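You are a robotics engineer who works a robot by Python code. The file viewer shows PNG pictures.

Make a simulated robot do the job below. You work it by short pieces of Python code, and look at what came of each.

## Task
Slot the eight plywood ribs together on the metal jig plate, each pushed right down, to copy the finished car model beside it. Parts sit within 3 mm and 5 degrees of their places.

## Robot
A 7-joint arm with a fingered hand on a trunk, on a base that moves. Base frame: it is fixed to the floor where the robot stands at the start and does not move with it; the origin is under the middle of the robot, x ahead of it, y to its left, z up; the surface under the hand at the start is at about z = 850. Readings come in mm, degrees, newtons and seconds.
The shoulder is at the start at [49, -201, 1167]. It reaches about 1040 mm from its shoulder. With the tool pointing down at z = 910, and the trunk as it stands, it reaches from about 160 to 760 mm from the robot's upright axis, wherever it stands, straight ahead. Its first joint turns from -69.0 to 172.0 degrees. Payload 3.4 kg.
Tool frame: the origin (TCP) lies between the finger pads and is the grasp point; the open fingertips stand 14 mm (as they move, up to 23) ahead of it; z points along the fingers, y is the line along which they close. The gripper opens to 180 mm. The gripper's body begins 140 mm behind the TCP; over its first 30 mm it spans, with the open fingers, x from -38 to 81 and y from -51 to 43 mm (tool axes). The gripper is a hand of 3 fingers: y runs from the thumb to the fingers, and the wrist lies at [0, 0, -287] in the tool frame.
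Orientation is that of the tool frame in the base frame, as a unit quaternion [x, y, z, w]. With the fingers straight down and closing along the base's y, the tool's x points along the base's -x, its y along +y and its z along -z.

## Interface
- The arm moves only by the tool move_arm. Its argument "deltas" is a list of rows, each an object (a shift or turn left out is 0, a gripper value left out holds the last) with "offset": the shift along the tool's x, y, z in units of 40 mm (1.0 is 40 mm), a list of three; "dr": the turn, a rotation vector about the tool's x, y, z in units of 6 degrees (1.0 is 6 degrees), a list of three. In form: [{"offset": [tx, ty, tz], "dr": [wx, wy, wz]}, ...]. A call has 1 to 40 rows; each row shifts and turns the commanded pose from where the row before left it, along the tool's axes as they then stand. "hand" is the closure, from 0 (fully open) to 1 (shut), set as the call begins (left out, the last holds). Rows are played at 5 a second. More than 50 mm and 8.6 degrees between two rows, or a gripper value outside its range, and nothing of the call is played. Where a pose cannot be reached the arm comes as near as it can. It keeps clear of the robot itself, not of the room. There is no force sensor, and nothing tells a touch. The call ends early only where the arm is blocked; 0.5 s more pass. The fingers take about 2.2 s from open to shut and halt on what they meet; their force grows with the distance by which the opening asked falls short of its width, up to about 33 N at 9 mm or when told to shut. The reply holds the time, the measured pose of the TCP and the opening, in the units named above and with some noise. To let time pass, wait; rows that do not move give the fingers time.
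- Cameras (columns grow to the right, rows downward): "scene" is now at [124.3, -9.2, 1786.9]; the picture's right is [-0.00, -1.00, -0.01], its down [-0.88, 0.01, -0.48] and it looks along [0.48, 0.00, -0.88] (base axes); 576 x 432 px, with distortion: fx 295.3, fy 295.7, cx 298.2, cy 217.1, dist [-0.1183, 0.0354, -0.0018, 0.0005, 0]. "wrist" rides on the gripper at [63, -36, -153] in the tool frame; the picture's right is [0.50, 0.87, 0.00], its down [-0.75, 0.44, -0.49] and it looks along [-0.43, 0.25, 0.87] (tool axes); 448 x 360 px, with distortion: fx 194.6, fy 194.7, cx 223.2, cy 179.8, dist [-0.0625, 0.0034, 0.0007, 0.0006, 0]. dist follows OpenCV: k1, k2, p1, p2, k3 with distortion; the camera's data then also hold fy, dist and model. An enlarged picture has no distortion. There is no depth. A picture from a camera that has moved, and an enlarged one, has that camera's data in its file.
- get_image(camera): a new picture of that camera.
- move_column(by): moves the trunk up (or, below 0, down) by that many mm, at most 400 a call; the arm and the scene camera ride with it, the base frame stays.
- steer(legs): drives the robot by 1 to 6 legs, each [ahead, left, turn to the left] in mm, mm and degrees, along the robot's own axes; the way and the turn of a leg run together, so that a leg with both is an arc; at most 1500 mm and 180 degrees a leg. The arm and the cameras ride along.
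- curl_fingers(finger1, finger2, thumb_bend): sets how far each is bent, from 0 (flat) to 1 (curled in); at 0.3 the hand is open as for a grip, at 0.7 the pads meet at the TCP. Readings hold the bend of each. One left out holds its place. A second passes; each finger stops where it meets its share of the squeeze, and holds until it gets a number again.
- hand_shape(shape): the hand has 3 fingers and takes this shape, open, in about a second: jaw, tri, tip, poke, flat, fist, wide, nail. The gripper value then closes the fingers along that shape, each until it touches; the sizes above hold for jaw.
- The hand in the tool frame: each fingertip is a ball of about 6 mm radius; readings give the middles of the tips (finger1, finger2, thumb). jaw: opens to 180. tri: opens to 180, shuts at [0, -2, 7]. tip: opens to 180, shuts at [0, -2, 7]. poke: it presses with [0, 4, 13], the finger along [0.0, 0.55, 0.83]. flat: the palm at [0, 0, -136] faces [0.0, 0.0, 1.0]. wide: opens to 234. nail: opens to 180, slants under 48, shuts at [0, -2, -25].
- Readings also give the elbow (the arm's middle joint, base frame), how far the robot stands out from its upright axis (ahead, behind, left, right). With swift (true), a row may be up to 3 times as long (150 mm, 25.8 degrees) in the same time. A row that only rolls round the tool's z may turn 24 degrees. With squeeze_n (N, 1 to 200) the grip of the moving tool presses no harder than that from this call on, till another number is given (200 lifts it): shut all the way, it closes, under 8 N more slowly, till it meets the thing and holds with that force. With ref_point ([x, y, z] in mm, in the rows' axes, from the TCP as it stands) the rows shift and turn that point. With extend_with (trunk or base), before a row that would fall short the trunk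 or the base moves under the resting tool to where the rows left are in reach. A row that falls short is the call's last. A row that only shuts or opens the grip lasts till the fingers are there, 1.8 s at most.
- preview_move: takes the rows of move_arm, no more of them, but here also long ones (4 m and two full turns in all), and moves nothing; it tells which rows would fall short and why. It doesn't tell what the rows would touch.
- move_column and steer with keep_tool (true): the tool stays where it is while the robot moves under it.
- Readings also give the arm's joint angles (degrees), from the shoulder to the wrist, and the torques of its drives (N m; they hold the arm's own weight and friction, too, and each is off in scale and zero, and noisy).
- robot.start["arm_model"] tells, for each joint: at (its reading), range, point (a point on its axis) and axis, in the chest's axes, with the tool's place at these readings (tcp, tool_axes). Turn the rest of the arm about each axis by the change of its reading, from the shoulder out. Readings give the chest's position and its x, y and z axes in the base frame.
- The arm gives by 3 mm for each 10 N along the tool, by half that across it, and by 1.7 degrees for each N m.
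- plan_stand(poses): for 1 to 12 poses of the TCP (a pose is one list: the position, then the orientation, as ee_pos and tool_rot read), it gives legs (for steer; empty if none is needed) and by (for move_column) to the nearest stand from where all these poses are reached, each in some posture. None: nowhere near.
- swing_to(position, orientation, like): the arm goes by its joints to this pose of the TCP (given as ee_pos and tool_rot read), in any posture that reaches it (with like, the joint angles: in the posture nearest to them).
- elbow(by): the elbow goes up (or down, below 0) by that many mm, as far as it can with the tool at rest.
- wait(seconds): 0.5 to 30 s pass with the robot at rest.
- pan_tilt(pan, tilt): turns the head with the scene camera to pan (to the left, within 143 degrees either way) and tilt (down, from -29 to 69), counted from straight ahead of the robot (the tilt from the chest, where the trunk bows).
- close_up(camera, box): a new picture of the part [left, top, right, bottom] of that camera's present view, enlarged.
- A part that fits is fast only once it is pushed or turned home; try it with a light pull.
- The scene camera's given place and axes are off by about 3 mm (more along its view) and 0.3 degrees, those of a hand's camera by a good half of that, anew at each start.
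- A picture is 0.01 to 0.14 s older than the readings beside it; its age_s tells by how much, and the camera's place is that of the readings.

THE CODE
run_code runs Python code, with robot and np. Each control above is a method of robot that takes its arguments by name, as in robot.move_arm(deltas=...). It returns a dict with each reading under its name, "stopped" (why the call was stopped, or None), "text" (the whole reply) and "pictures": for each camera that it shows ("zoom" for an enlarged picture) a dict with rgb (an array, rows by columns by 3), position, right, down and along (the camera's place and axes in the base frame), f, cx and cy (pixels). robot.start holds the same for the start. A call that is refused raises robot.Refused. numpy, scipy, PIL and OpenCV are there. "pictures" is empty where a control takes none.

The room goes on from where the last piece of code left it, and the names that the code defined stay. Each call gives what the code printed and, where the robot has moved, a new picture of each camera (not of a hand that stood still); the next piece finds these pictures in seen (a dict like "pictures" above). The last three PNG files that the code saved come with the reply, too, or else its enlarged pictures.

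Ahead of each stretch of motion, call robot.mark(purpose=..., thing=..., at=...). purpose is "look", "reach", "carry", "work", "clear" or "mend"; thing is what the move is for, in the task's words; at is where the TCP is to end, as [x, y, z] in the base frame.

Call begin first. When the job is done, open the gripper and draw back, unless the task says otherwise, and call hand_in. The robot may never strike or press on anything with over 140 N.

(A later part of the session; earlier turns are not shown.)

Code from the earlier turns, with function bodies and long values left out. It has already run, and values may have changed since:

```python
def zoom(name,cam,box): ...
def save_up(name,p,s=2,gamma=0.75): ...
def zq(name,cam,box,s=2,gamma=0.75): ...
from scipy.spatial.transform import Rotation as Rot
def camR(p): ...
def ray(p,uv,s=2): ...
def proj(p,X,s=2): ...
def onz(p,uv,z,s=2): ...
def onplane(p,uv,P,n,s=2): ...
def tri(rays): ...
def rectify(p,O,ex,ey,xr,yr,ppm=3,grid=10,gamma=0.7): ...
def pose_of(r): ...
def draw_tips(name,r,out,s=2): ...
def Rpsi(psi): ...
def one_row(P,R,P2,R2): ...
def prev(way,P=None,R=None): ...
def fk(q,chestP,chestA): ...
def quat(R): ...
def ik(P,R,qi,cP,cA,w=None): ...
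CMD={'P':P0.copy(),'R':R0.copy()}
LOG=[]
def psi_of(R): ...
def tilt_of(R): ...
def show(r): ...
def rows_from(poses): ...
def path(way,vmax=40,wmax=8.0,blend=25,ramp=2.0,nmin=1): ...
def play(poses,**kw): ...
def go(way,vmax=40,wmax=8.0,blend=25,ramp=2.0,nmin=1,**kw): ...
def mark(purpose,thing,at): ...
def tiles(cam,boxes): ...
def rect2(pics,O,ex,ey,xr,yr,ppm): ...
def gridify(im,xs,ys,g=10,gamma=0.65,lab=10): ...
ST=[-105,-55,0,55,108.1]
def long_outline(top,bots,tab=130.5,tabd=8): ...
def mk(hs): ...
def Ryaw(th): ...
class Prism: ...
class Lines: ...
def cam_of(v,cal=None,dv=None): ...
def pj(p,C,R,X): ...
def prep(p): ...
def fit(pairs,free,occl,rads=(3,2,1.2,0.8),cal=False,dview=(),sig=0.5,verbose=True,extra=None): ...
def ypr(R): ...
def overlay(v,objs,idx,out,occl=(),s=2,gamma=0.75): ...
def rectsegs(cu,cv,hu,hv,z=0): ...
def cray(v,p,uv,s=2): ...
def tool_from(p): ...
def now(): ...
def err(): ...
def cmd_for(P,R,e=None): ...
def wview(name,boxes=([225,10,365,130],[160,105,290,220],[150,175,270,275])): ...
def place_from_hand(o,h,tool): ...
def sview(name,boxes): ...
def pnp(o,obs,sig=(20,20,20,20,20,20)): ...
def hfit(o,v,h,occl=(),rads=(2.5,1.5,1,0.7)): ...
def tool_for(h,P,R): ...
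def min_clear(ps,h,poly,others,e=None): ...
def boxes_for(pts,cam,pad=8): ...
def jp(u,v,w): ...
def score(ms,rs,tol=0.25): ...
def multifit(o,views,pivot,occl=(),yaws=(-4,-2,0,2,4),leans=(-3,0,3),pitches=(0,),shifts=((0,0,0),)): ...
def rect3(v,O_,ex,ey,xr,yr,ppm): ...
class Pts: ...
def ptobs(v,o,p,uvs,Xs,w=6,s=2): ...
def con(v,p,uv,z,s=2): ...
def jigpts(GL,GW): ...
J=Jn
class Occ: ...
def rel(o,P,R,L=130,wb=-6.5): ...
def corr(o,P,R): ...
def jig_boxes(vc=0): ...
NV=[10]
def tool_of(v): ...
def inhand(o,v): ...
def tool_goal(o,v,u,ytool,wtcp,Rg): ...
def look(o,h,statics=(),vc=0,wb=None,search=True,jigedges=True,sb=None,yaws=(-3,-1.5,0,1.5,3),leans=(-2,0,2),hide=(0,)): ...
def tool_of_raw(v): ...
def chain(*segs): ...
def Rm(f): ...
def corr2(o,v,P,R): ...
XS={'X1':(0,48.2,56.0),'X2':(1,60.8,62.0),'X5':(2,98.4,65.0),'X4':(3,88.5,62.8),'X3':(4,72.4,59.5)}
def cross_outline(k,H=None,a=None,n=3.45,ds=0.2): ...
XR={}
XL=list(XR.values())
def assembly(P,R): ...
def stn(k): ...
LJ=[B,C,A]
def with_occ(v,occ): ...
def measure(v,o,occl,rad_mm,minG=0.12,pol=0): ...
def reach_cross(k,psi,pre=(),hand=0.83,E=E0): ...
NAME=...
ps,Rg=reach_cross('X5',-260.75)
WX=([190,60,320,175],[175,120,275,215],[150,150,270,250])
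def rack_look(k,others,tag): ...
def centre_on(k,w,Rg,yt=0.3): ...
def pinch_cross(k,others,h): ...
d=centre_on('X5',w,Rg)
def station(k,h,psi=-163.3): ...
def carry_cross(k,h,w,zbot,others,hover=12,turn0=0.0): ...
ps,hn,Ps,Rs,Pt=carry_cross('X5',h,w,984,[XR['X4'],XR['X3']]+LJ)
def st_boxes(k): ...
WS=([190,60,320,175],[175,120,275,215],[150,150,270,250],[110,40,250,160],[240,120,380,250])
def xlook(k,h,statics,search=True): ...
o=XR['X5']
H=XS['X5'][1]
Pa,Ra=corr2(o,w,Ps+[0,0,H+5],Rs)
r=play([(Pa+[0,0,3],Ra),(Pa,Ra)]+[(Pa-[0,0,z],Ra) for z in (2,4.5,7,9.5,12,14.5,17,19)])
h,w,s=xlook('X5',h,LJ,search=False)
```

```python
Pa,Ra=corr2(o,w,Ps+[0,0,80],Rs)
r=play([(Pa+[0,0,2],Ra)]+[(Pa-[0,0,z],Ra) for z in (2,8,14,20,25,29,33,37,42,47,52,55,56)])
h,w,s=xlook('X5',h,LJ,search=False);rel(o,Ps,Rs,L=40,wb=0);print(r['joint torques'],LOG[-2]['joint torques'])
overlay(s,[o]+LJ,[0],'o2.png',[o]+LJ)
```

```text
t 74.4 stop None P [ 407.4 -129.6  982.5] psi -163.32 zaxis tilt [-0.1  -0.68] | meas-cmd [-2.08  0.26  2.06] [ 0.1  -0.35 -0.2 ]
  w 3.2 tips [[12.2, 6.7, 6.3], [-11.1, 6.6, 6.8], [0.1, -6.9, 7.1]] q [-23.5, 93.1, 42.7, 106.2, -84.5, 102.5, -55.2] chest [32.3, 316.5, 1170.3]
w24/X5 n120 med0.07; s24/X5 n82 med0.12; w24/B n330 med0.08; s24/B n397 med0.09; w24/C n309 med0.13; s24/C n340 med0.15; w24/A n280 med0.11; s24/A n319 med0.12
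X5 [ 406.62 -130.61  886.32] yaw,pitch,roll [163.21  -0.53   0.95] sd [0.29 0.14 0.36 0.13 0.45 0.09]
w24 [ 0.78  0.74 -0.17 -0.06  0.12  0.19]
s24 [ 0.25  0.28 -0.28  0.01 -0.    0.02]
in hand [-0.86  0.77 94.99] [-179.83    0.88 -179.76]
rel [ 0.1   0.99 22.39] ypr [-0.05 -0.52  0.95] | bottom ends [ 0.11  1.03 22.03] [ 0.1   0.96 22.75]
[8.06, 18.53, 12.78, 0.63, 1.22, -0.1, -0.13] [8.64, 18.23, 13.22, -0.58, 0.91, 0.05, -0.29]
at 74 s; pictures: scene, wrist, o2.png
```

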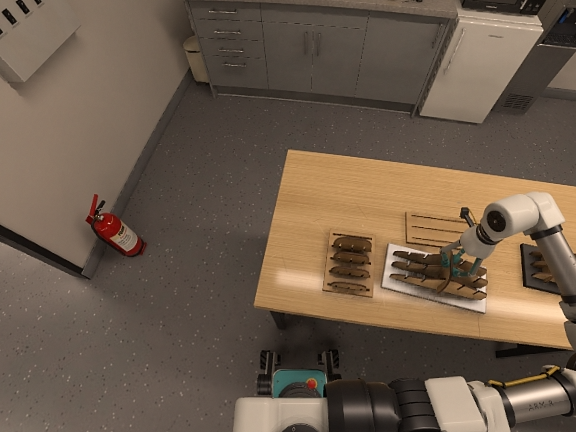

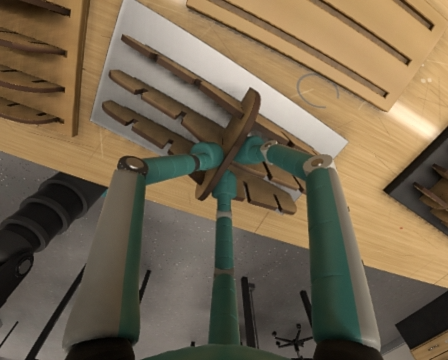

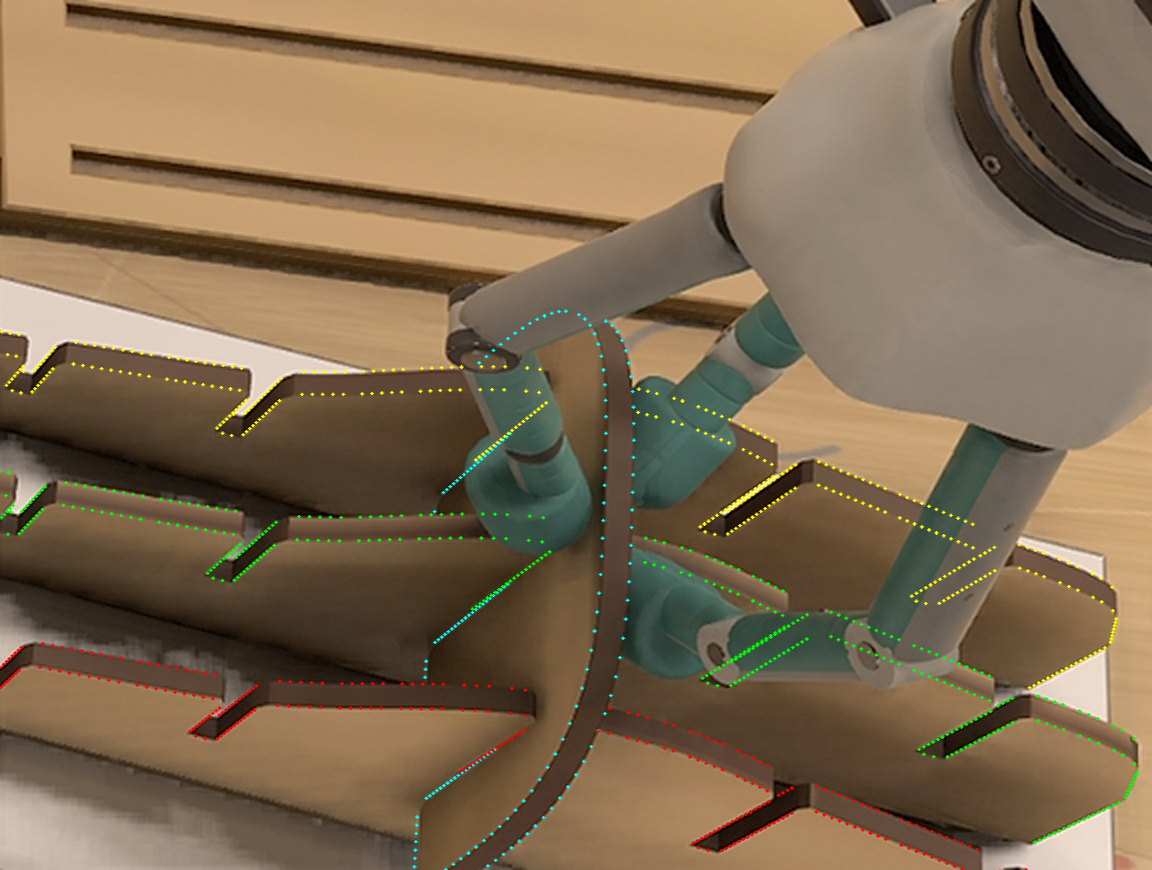

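```python
mark('clear','cross rib '+NAME['X5'],CMD['P']+[0,0,6])
r=play([(CMD['P']+[0,0,z],CMD['R']) for z in (0,1,2)],hand=0.83)
def seat_look(k,statics,zs=(0,3,6,10,14,18,22,26)):
    o=XR[k];Ps=stn(k);Rs=min([J.R@Ryaw(90),J.R@Ryaw(-90)],key=lambda R:np.abs(R-o.R).sum())
    NV[0]+=1;w=wview('w%d'%NV[0],WS);s=sview('s%d'%NV[0],st_boxes(k));s['sig']=[.4,.4,.4,.04,.04,.04];w['sig']=[.6,.6,.6,.08,.08,.08]
    o.P=Ps+[0,0,10];o.R=Rs
    fit([(v,b) for b in statics for v in (w,s)],{},list(statics)+[o],rads=(2,1.2,0.8),dview=[w,s],verbose=False)
    res=[]
    for z in zs:
        o.P=Ps+[0,0,z];o.R=Rs.copy()
        ms,rs=fit([(w,o),(s,o)],{o:[.4,.4,3,1,1,.4]},list(statics)+[o],rads=(1.5,1,0.7),verbose=False);res.append((score(ms,rs),o.P.copy(),o.R.copy()))
    res.sort(key=lambda a:-a[0]);print([(int(a[0]),round(a[1][2]-Ps[2],1)) for a in res]);o.P,o.R=res[0][1:]
    rel(o,Ps,Rs,L=40,wb=0);return w,s
w,s=seat_look('X5',LJ)
overlay(s,[o]+LJ,[0],'o2.png',[o]+LJ);overlay(w,[o]+LJ,[0,2],'o1.png',[o]+LJ,s=1.5)
```

```text
t 75.6 stop None P [ 405.9 -129.7  982.7] psi -163.32 zaxis tilt [-0.1  -0.68] | meas-cmd [-3.58  0.16  0.26] [ 0.1  -0.35 -0.2 ]
  w 30.3 tips [[20.7, 12.5, 6.8], [-20.4, 12.1, 8.5], [0.0, -21.7, 7.6]] q [-23.2, 93.0, 42.8, 106.2, -84.4, 102.9, -55.2] chest [32.3, 316.6, 1170.3]
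[(203, np.float64(-0.5)), (203, np.float64(-0.3)), (177, np.float64(1.9)), (121, np.float64(7.7)), (94, np.float64(27.3)), (94, np.float64(12.8)), (86, np.float64(14.8)), (79, np.float64(21.2))]
rel [ 0.07  0.43 -0.51] ypr [-0.08 -0.07  0.06] | bottom ends [ 0.07  0.49 -0.55] [ 0.07  0.38 -0.46]
at 76 s; pictures: scene, wrist, o2.png, o1.png
```

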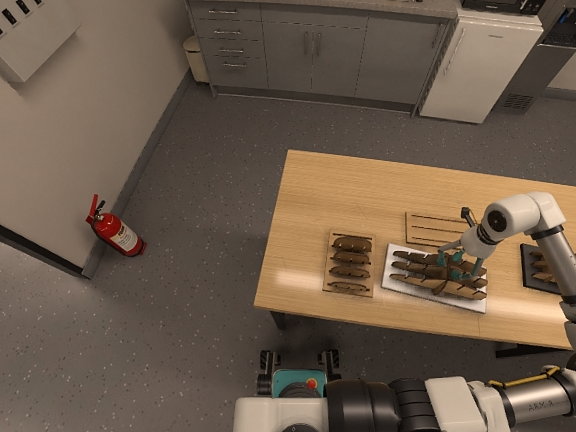

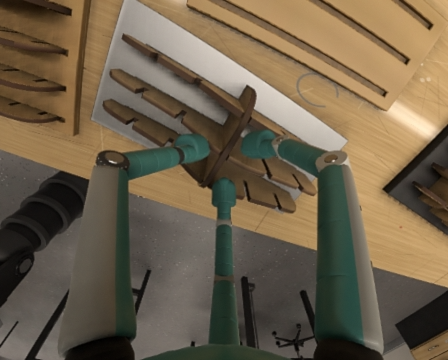

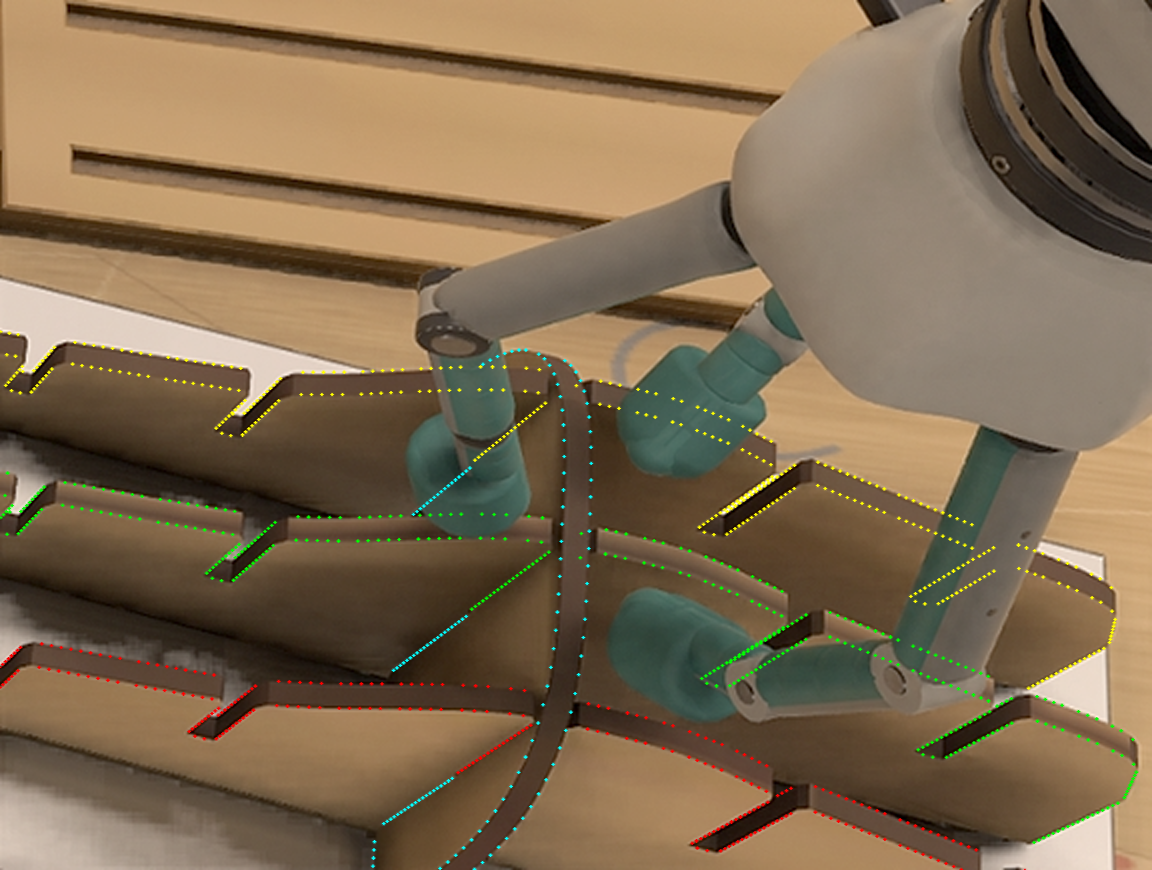

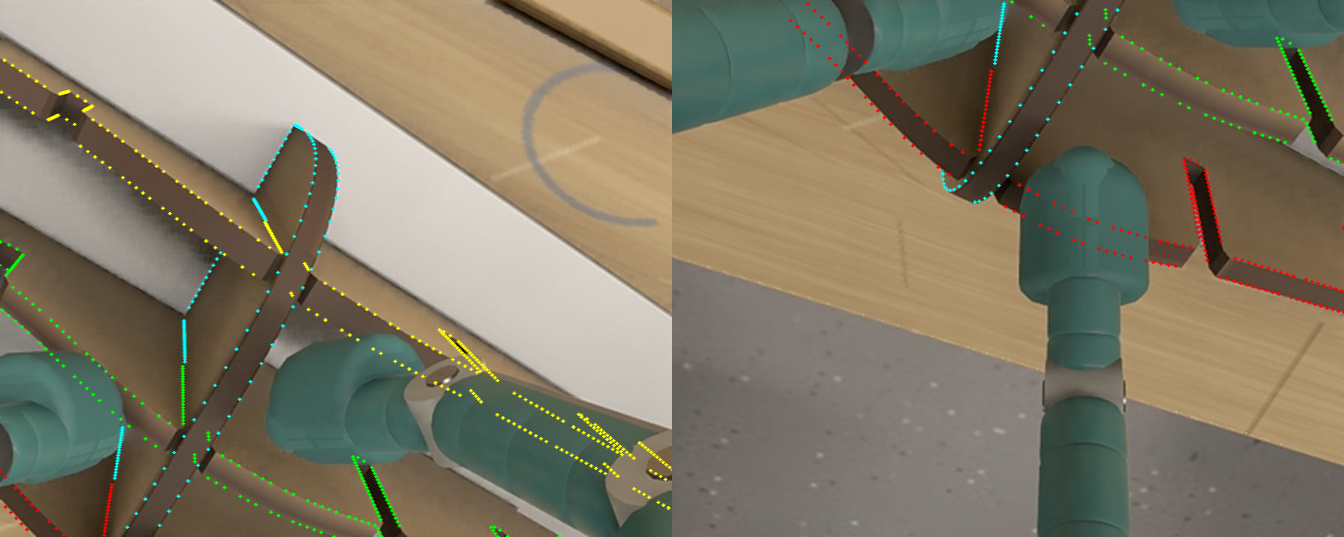

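```python
def press_cross(k,w,r,depth=3.5):
    o=XR[k];P,R=tool_of(w);t=np.array(r['fingertips']);mid=P+R@t[:2].mean(0)
    top=o.P+(XS[k][1]-0.4)*o.R[:,2];d=top+[0,0,6]-mid
    ez_=(P-CMD['P'])[2];dz=d[2]+ez_-2.2-depth;lat=np.r_[d[:2],0]
    print('lateral',R.T@lat,'gap',-d[2],'cmd dz',dz,'thumb at u,v',(J.R.T@(P+R@t[2]+lat-J.P))[:2])
    mark('work','push cross rib '+NAME[k]+' right down',P+d)
    p0=CMD['P'];n=max(3,int(np.ceil(-dz/4)))
    ps=[(p0+lat*f,CMD['R']) for f in (0.25,0.7,1.0)]+[(p0+lat+[0,0,dz*f],CMD['R']) for f in np.arange(1,n+1)/n]
    r=play(ps+[ps[-1]]);print('torques',r['joint torques']);return r
print(r['joint torques'])
r=press_cross('X5',w,r)
w,s=seat_look('X5',LJ,zs=(0,2))
overlay(s,[o]+LJ,[0],'o2.png',[o]+LJ)
```

```text
[8.93, 18.56, 13.42, -0.27, 1.23, 0.04, -0.25]
lateral [  0.51 -11.72  -0.13] gap 8.485329470979309 cmd dz -13.211899331461108 thumb at u,v [-33.67  -0.09]
t 77.7 stop None P [ 410.7 -118.   977.8] psi -163.56 zaxis tilt [-0.26 -1.  ] | meas-cmd [-2.62  0.77  8.57] [-0.22 -0.18  0.04]
  w 30.3 tips [[18.8, 12.0, 7.4], [-19.4, 10.9, 7.4], [0.0, -21.7, 7.6]] q [-24.3, 95.0, 41.5, 106.9, -83.7, 100.4, -53.6] chest [31.0, 317.6, 1170.3]
torques [3.32, 15.01, 6.82, 0.63, 0.9, -0.39, -0.25]
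[(190, np.float64(-0.6)), (189, np.float64(-0.6))]
rel [-0.06  0.67 -0.62] ypr [-0.03 -0.1   0.41] | bottom ends [-0.06  0.69 -0.69] [-0.06  0.65 -0.55]
at 78 s; pictures: scene, wrist, o2.png
```

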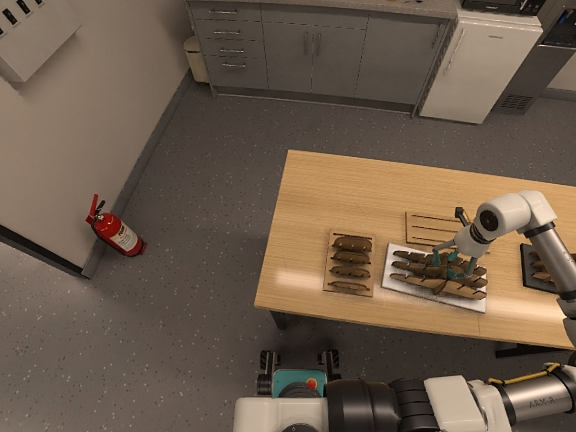

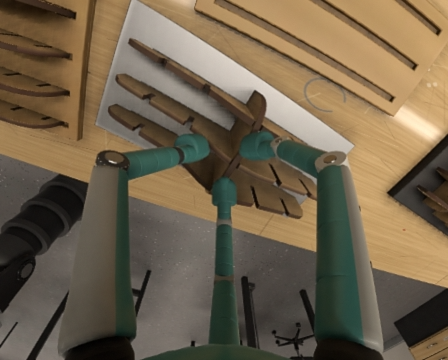

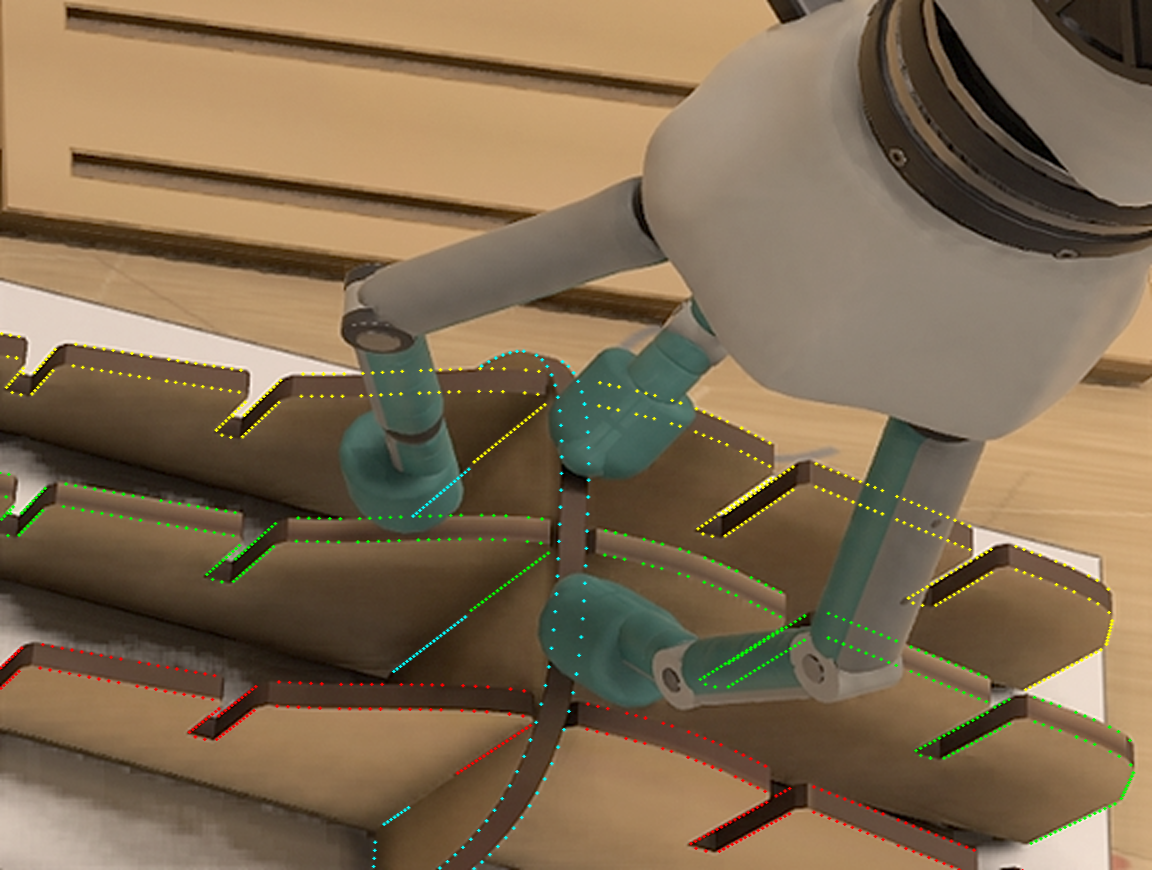

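```python
X5=XR['X5'];X5.P=stn('X5')+[0,0,-0.4];X5.R=min([J.R@Ryaw(90),J.R@Ryaw(-90)],key=lambda R:np.abs(R-X5.R).sum());X5.wmin=1
ER=(np.array([-1.4,0.6,2.0]),Rot.from_rotvec([0.1,-0.1,0.0],degrees=True).as_matrix())
ZT=[1000]
ps,Rg=reach_cross('X4',-80.8,pre=[(np.r_[CMD['P'][:2],1003],CMD['R'])],E=ER)
print(np.array([np.r_[p,psi_of(R)] for p,R in ps]));t=robot.preview_move(deltas=rows_from(ps))['text'].split('\n')[0];print(t)
assert t.startswith('every')
r=play(ps)
w,h=rack_look('X4',[XR['X3'],XR['X2']],'a');d=centre_on('X4',w,Rg)
overlay(w,[XR['X4'],XR['X3']],[0,2],'o1.png',[XR['X4']],s=1.5)
```

```text
[[ 413.32 -118.77  976.66 -163.52]
 [ 414.4  -115.95  998.38 -162.62]
 [ 423.16  -93.08 1002.7  -155.31]
 [ 432.08  -69.81 1002.43 -147.88]
 [ 440.99  -46.55 1002.16 -140.44]
 [ 449.9   -23.29 1001.89 -133.01]
 [ 458.81   -0.03 1001.62 -125.58]
 [ 467.72   23.23 1001.35 -118.14]
 [ 476.63   46.5  1001.08 -110.71]
 [ 485.55   69.76 1000.82 -103.28]
 [ 494.46   93.02 1000.55  -95.84]
 [ 503.37  116.28 1000.28  -88.41]
 [ 511.85  138.41  993.44  -81.34]
 [ 512.49  140.1   971.39  -80.8 ]
 [ 512.49  140.1   963.96  -80.8 ]
 [ 512.55  140.09  961.38  -80.8 ]
 [ 512.71  140.07  953.63  -80.8 ]
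 [ 512.86  140.04  945.89  -80.8 ]
 [ 513.83  139.88  938.27  -80.8 ]
 [ 514.96  139.7   935.96  -80.8 ]]
every row is in reach
t 82.0 stop None P [513.3 139.5 938.7] psi -81.08 zaxis tilt [-0.07  0.09] | meas-cmd [-1.66 -0.2   2.74] [ 0.19 -0.03  0.28]
  w 28.7 tips [[18.5, 10.3, 7.9], [-19.0, 10.3, 8.0], [0.0, -21.7, 7.6]] q [-45.6, 138.0, 45.0, 102.8, -64.9, 69.6, 53.6] chest [32.6, 318.7, 1170.8]
wX4a/X4 n179 med0.06; wX4a/X3 n102 med0.13; wX4a/X2 n73 med0.17
wX4a [-1.11 -0.26 -0.25 -0.02  0.05 -0.05]
[ 0.19 -0.61 85.24] [  0.27   0.01 179.98]
off [ 0.17 -0.94 -0.26]
at 82 s; pictures: scene, wrist, o1.png
```

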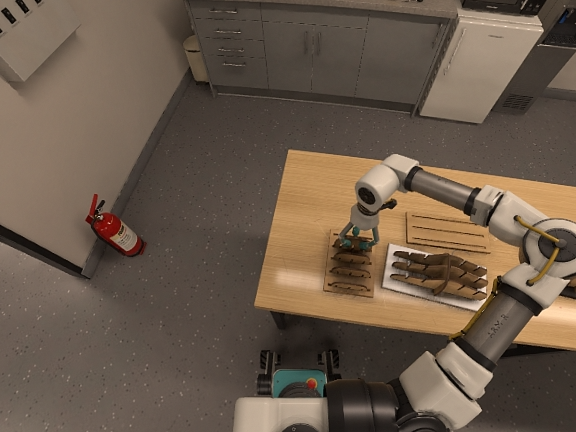

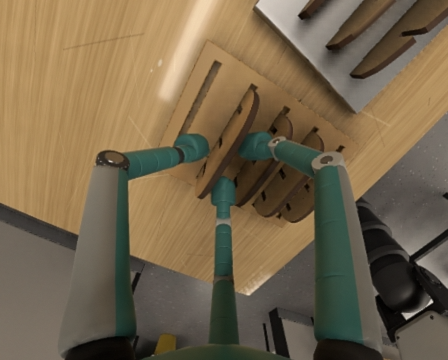

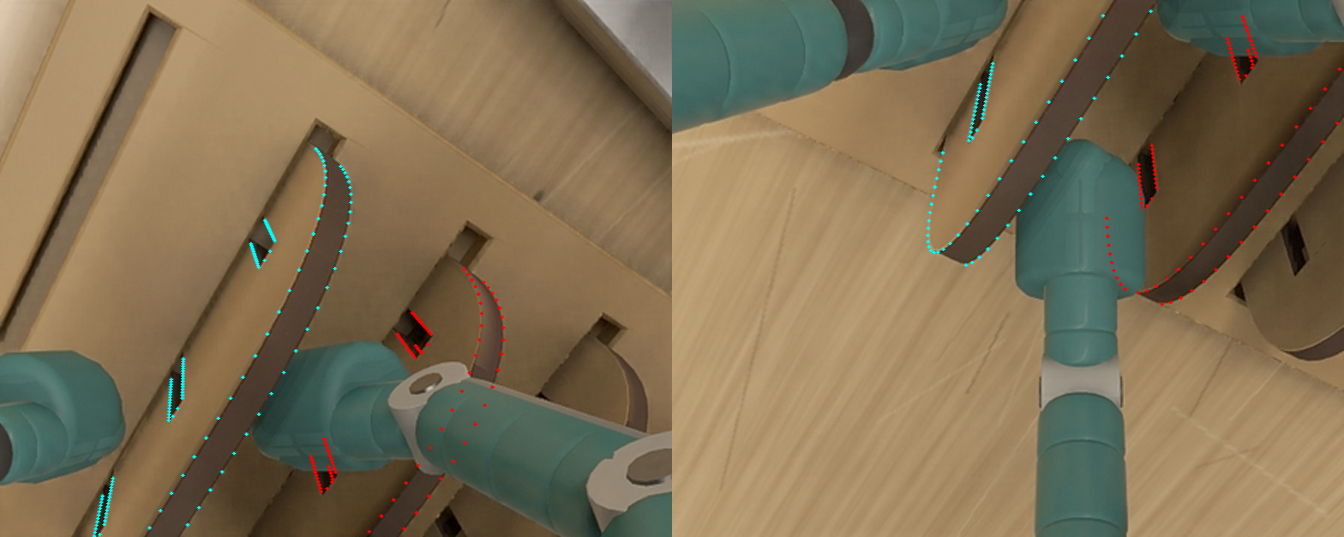

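```python
w,h,o0=pinch_cross('X4',[XR['X3']],h)
PSI=[16.7]
def station(k,h):
    best=None
    for a in (90,-90):
        R=J.R@Ryaw(a);d=abs((psi_of(R@h[1].T)-PSI[0]+180)%360-180)
        if best is None or d<best[0]: best=(d,R)
    return stn(k),best[1]
def carry_cross(k,h,zbot,others,hover=11,eP=np.array([-3.0,0.3,2.0])):
    o=XR[k];Ps,Rs=station(k,h);H=XS[k][1]
    hn=(np.array([h[0][0],-0.7,h[0][2]]),Rot.from_euler('ZYX',[ypr(h[1])[0],0,180],degrees=True).as_matrix())
    Pt,Rt=tool_for(hn,Ps+[0,0,H+hover],Rs);Pt=Pt-eP
    Ra=CMD['R'];p0=CMD['P'];zc=max(zbot+H-3-2,Pt[2]+6)
    rv=Rot.from_matrix(Rt@Ra.T).as_rotvec()
    ps=chain(([(p0+[0,0,16],Ra),(np.r_[p0[:2],zc],Ra),(np.r_[Pt[:2],zc],Rt),(Pt,Rt)],dict(vmax=28,wmax=8,blend=12,ramp=3)))
    t=robot.preview_move(deltas=rows_from(ps))['text'].split('\n')[0]
    print(len(ps),'turn',np.degrees(rv),'clear',min_clear([(p+eP,R) for p,R in ps[2:-1]],hn,o.poly,others),t)
    print(np.array([np.r_[p,psi_of(R)] for p,R in ps[-6:]]))
    return ps,hn,Ps,Rs,t
ps,hn,Ps,Rs,t=carry_cross('X4',h,980,[XR['X3'],XR['X2'],X5]+LJ)
```

```text
t 83.9 stop None P [513.4 139.6 938.9] psi -81.08 zaxis tilt [-0.07  0.09] | meas-cmd [-1.56 -0.1   2.94] [ 0.19 -0.03  0.28]
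  w 2.6 tips [[12.1, 7.6, 7.8], [-12.3, 7.3, 7.9], [0.2, -6.3, 7.4]] q [-45.6, 138.0, 45.0, 102.7, -64.8, 69.6, 53.6] chest [32.4, 318.8, 1170.8]
scores [128, 126, 89, 55, 54, 39, 33]
wX4b/X4 n137 med0.05
X4 [512.93 139.9  851.45] yaw,pitch,roll [-99.03  -0.02   0.96] sd [0.33 0.22 0.46 0.2  0.52 0.11]
[ 0.57 -0.88 86.36] [  -0.01    0.09 -178.99]
rel [ 0.5  -0.55 -1.01] ypr [ 0.19 -0.07  1.06] | bottom ends [ 0.41 -2.13 77.43] [ 0.41 -1.87 77.53]
21 turn [ -0.02  -0.15 -97.55] clear 14.764259947239147 every row is in reach
[[ 423.42 -105.75 1063.5    -6.41]
 [ 414.15 -130.62 1063.5     1.13]
 [ 404.87 -155.5  1063.5     8.67]
 [ 397.18 -176.12 1062.56   14.92]
 [ 394.93 -182.16 1052.21   16.75]
 [ 394.93 -182.16 1047.79   16.75]]
at 84 s; pictures: scene, wrist, 331_zoom.png, 332_zoom.png, 333_zoom.png
```

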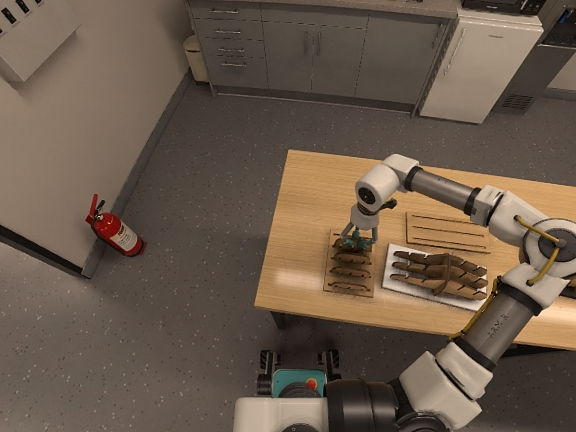

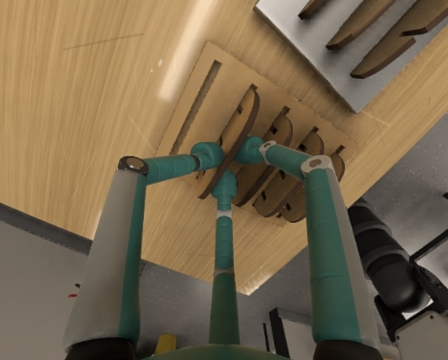

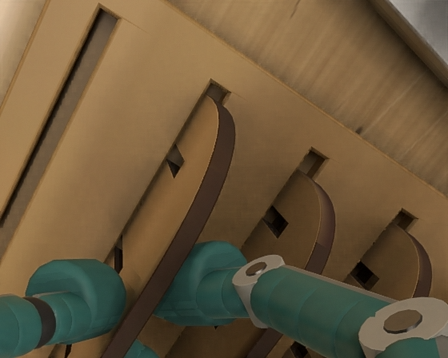

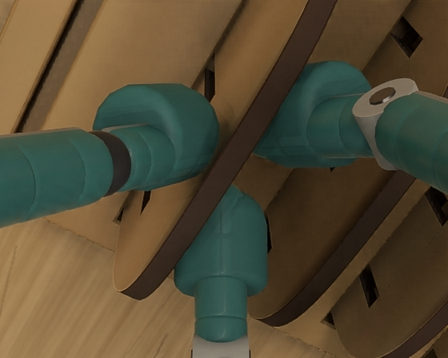

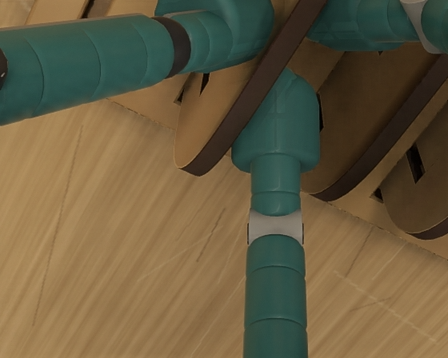

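```python
k='X4';o=XR[k];H=XS[k][1];STAT=LJ+[X5]
mark('carry','cross rib '+NAME[k],Ps+[0,0,H+19])
r=play(ps)
h,w,s=xlook(k,hn,STAT);rel(o,Ps,Rs,L=40,wb=0)
overlay(s,[o]+STAT,[0],'o2.png',[o]+STAT);overlay(w,[o]+STAT,[0,2],'o1.png',[o]+STAT,s=1.5)
```

```text
t 88.6 stop None P [ 391.6 -183.5 1049.2] psi 16.68 zaxis tilt [-0.11  0.02] | meas-cmd [-3.33 -1.34  1.41] [0.01 0.1  0.07]
  w 2.7 tips [[12.1, 7.6, 7.8], [-12.3, 7.3, 7.9], [0.2, -6.3, 7.4]] q [1.6, 91.9, 28.2, 97.8, -84.8, 113.9, 115.8] chest [31.5, 317.0, 1170.1]
scores [168, 168, 168, 168, 167, 167, 167, 167]
w27/X4 n183 med0.06
X4 [ 390.29 -187.77  961.58] yaw,pitch,roll [164.01   0.14   2.84] sd [0.19 0.11 0.48 0.12 0.35 0.09]
w27/X4 n183 med0.06; s27/X4 n224 med0.06; w27/B n291 med0.09; s27/B n381 med0.11; w27/C n153 med0.13; s27/C n356 med0.11; w27/A n284 med0.12; s27/A n323 med0.12; w27/X5 n84 med0.10; s27/X5 n154 med0.26
X4 [ 390.51 -187.35  963.  ] yaw,pitch,roll [164.01   0.01   2.75] sd [0.09 0.07 0.18 0.06 0.18 0.05]
w27 [ 0.1   0.48 -0.67 -0.08  0.05  0.03]
s27 [ 0.01  0.09 -0.46 -0.01  0.02  0.  ]
in hand [ 0.16 -3.57 85.61] [  -0.78   -0.2  -177.25]
rel [-0.8   4.97 99.07] ypr [0.76 0.03 2.74] | bottom ends [-0.79  4.44 99.09] [-0.8   5.49 99.05]
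at 89 s; pictures: scene, wrist, o2.png, o1.png
```

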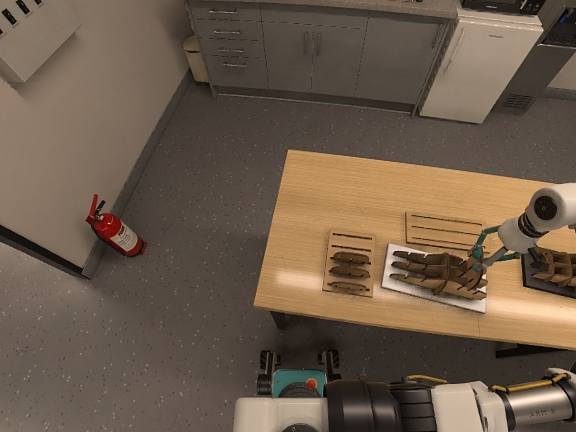

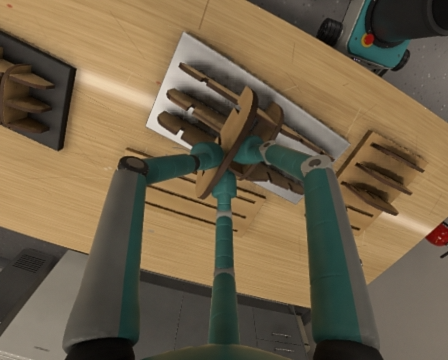

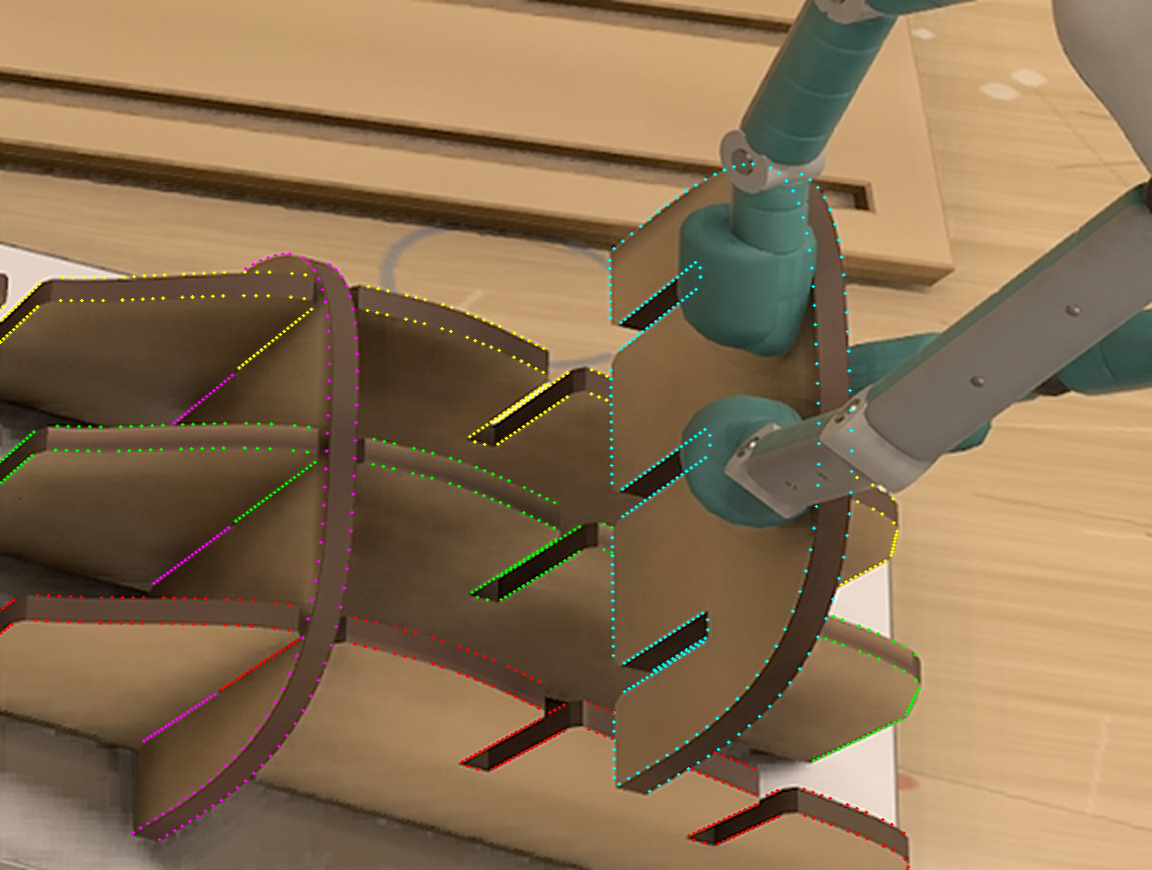

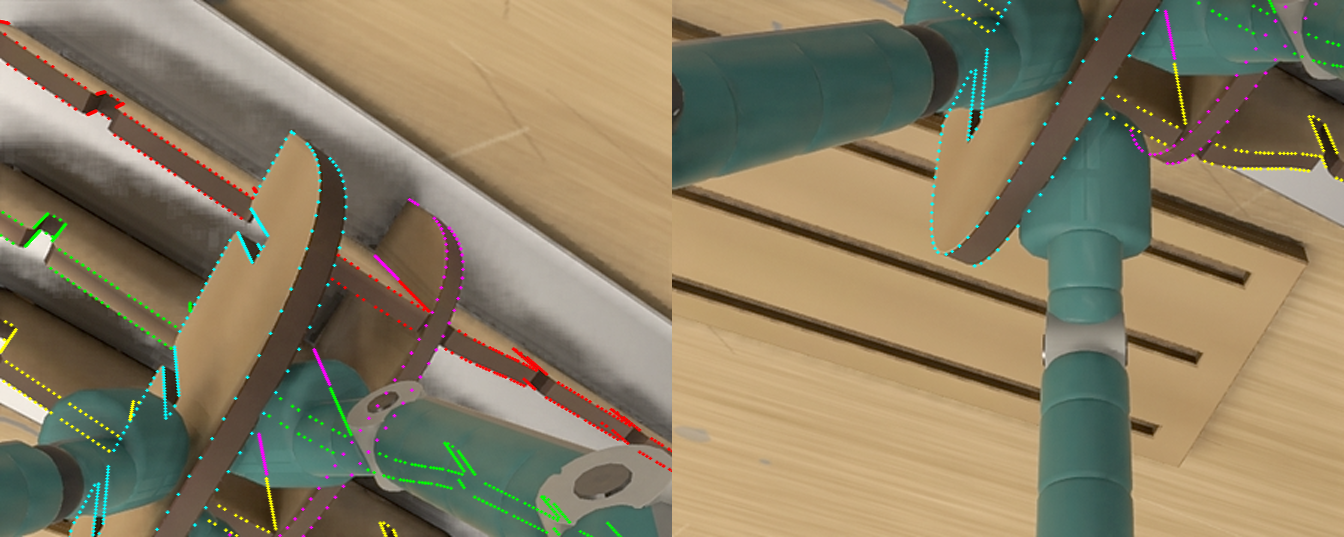

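```python
ps=path([corr2(o,w,Ps+[0,0,H+5],Rs)],vmax=4,wmax=1.2,nmin=3)
t=robot.preview_move(deltas=rows_from(ps))['text'].split('\n')[0];print(t);assert t.startswith('every')
r=play(ps)
h,w,s=xlook(k,h,STAT,search=False);d,a,e=rel(o,Ps,Rs,L=40,wb=0)
```

```text
every row is in reach
t 90.3 stop None P [ 391.9 -181.9 1043.7] psi 17.61 zaxis tilt [0.89 2.76] | meas-cmd [-2.57 -0.77  1.41] [ 0.12 -0.14 -0.1 ]
  w 2.7 tips [[12.1, 7.6, 7.8], [-12.3, 7.3, 7.9], [0.2, -6.3, 7.4]] q [2.5, 89.1, 28.8, 97.4, -84.9, 114.4, 116.0] chest [31.6, 317.0, 1170.1]
w28/X4 n181 med0.06; s28/X4 n231 med0.06; w28/B n339 med0.09; s28/B n381 med0.12; w28/C n188 med0.12; s28/C n350 med0.11; w28/A n274 med0.12; s28/A n327 med0.12; w28/X5 n81 med0.10; s28/X5 n154 med0.26
X4 [ 392.57 -181.48  957.74] yaw,pitch,roll [163.26   0.3   -0.03] sd [0.09 0.07 0.17 0.06 0.17 0.05]
w28 [-0.18  0.25 -0.71  0.01  0.02  0.07]
s28 [-0.02  0.1  -0.49 -0.    0.02 -0.  ]
in hand [ 0.08 -3.65 85.79] [  -0.77   -0.2  -177.15]
rel [-1.08 -1.24 93.81] ypr [ 0.    0.32 -0.03] | bottom ends [-1.08 -1.25 94.03] [-1.08 -1.24 93.59]
at 90 s; pictures: scene, wrist, 355_zoom.png, 356_zoom.png, 357_zoom.png
```

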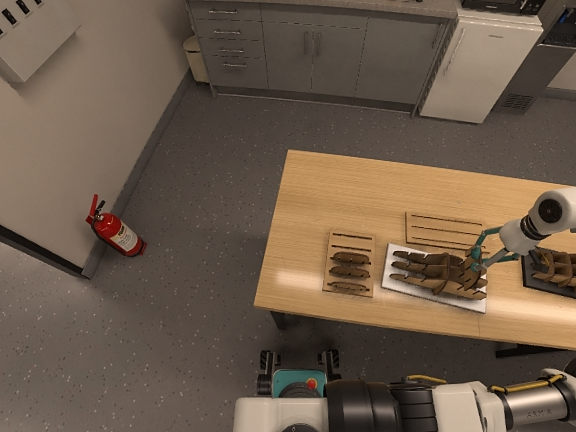

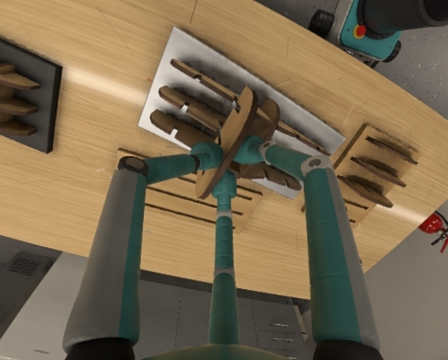

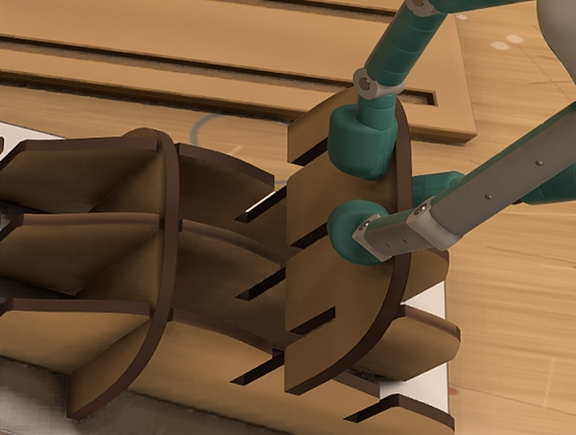

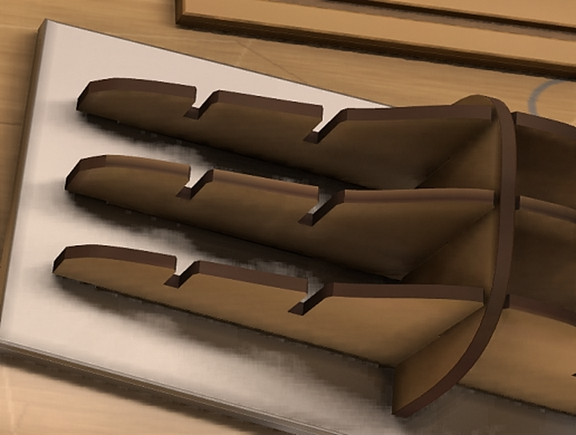

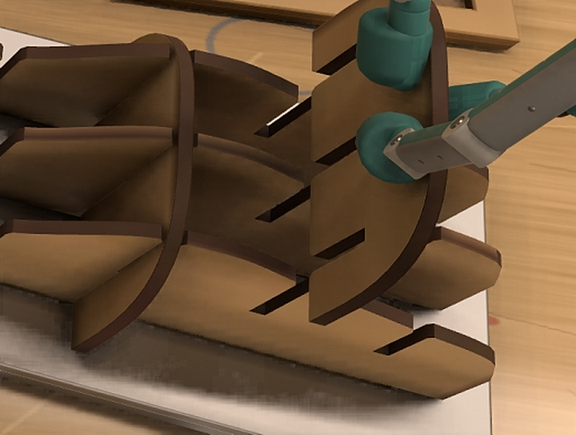

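```python
Pa,Ra=corr2(o,w,Ps+[0,0,H+4],Rs)
r=play([(Pa,Ra)]+[(Pa-[0,0,z],Ra) for z in (1,3,5.5,8,10.5,13,15.5,18)])
h,w,s=xlook(k,h,STAT,search=False);d,a,e=rel(o,Ps,Rs,L=40,wb=0)
overlay(s,[o]+STAT,[0],'o2.png',[o]+STAT)
```

```text
t 92.5 stop None P [ 391.5 -180.4 1024.8] psi 17.49 zaxis tilt [0.42 2.72] | meas-cmd [-2.03  1.7   1.82] [0.02 0.01 0.03]
  w 2.7 tips [[12.1, 7.6, 7.8], [-12.3, 7.3, 7.9], [0.2, -6.3, 7.4]] q [2.2, 87.0, 28.3, 98.5, -86.7, 114.4, 116.1] chest [31.5, 316.9, 1170.1]
w29/X4 n178 med0.06; s29/X4 n202 med0.05; w29/B n308 med0.09; s29/B n369 med0.10; w29/C n173 med0.16; s29/C n346 med0.12; w29/A n250 med0.13; s29/A n311 med0.11; w29/X5 n81 med0.10; s29/X5 n150 med0.23
X4 [ 389.79 -181.74  939.65] yaw,pitch,roll [163.32  -0.28   0.9 ] sd [0.09 0.07 0.17 0.07 0.18 0.05]
w29 [-0.68 -1.06 -0.21 -0.03 -0.06  0.11]
s29 [ 0.12  0.16 -0.22 -0.01  0.01 -0.02]
in hand [ 0.1  -4.71 85.49] [  -0.81   -0.23 -176.42]
rel [ 1.5  -0.2  75.72] ypr [ 0.06 -0.27  0.9 ] | bottom ends [ 1.5  -0.24 75.53] [ 1.5  -0.16 75.9 ]
at 92 s; pictures: scene, wrist, o2.png
```

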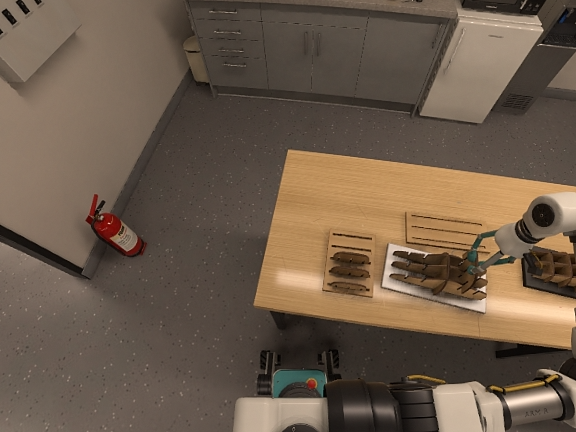

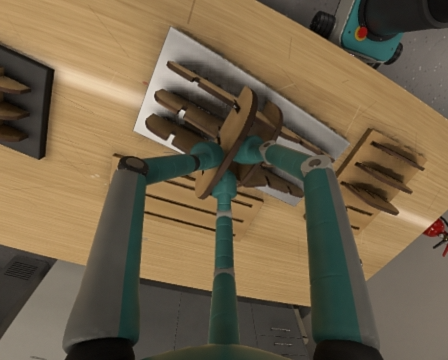

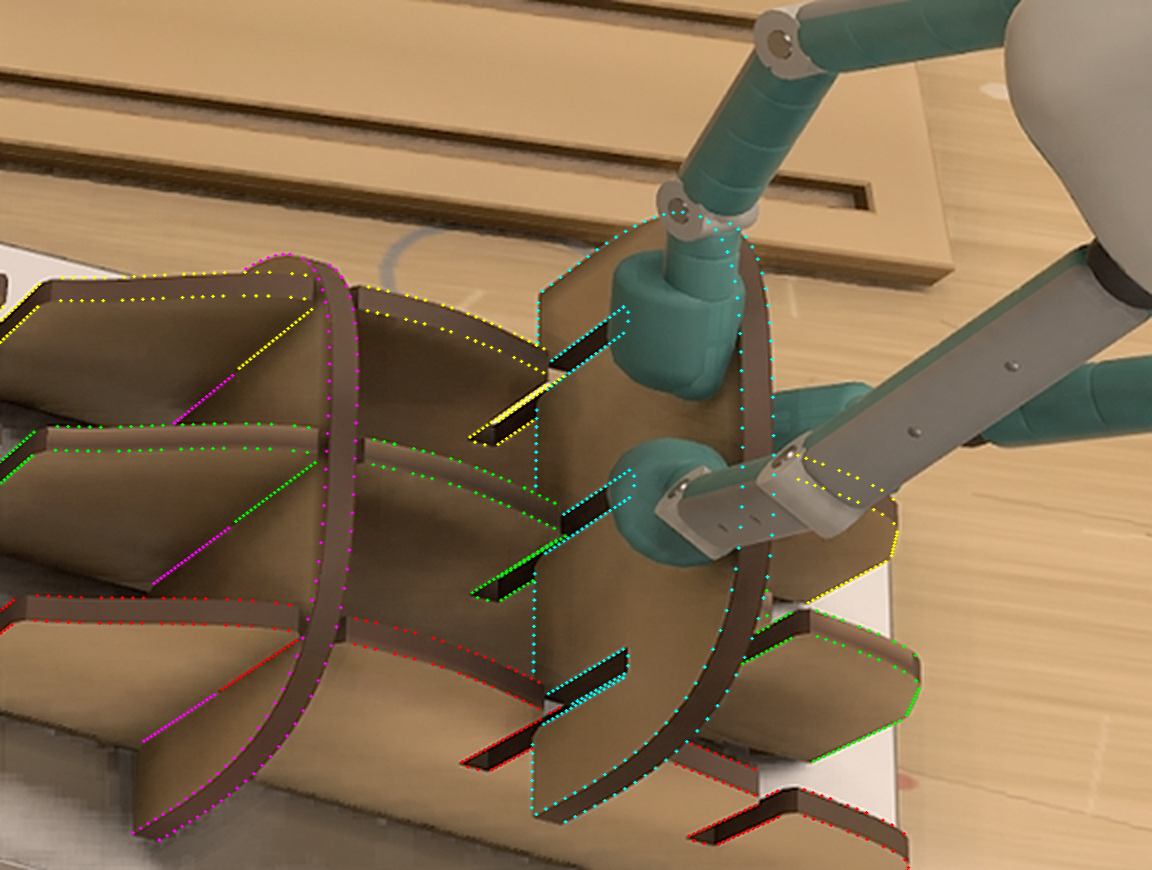

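```python
def slide_to(o,k,Ps,Rs,z):
    """shift only: bring the grip point over the station and the rib's foot to height z"""
    H=XS[k][1];g=Rs.T@(o.P+(H-10)*o.R[:,2]-Ps);b=Rs.T@(o.P-Ps)
    return CMD['P']+Rs@np.array([-b[0],-g[1],z-b[2]])
Pa=slide_to(o,k,Ps,Rs,51);p0=CMD['P'];dl=np.r_[(Pa-p0)[:2],0];dz=(Pa-p0)[2]
r=play([(p0+dl*min(1,3*f)+[0,0,dz*f],CMD['R']) for f in (0.1,0.28,0.5,0.72,0.9,1)])
h,w,s=xlook(k,h,STAT,search=False);d,a,e=rel(o,Ps,Rs,L=40,wb=0)
```

```text
t 94.0 stop None P [ 391.9 -183.   999.8] psi 17.49 zaxis tilt [0.42 2.72] | meas-cmd [-2.64  0.9   1.54] [0.02 0.01 0.03]
  w 2.7 tips [[12.1, 7.6, 7.8], [-12.3, 7.3, 7.9], [0.2, -6.3, 7.4]] q [1.6, 84.0, 28.0, 99.4, -89.8, 114.0, 115.4] chest [31.6, 316.9, 1170.1]
w30/X4 n132 med0.06; s30/X4 n106 med0.07; w30/B n311 med0.07; s30/B n364 med0.11; w30/C n196 med0.14; s30/C n356 med0.12; w30/A n235 med0.11; s30/A n292 med0.12; w30/X5 n96 med0.14; s30/X5 n154 med0.21
X4 [ 391.69 -182.4   913.95] yaw,pitch,roll [163.27  -0.51  -0.5 ] sd [0.15 0.08 0.18 0.08 0.26 0.06]
w30 [-0.24 -0.26  0.02 -0.07 -0.03  0.06]
s30 [ 0.16  0.12 -0.19 -0.01  0.01 -0.  ]
in hand [ 0.27 -2.93 85.78] [  -0.77    0.   -177.72]
rel [-0.51 -0.11 50.02] ypr [ 0.02 -0.5  -0.51] | bottom ends [-0.51 -0.12 49.68] [-0.51 -0.1  50.37]
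at 94 s; pictures: scene, wrist, 377_zoom.png, 378_zoom.png, 379_zoom.png
```

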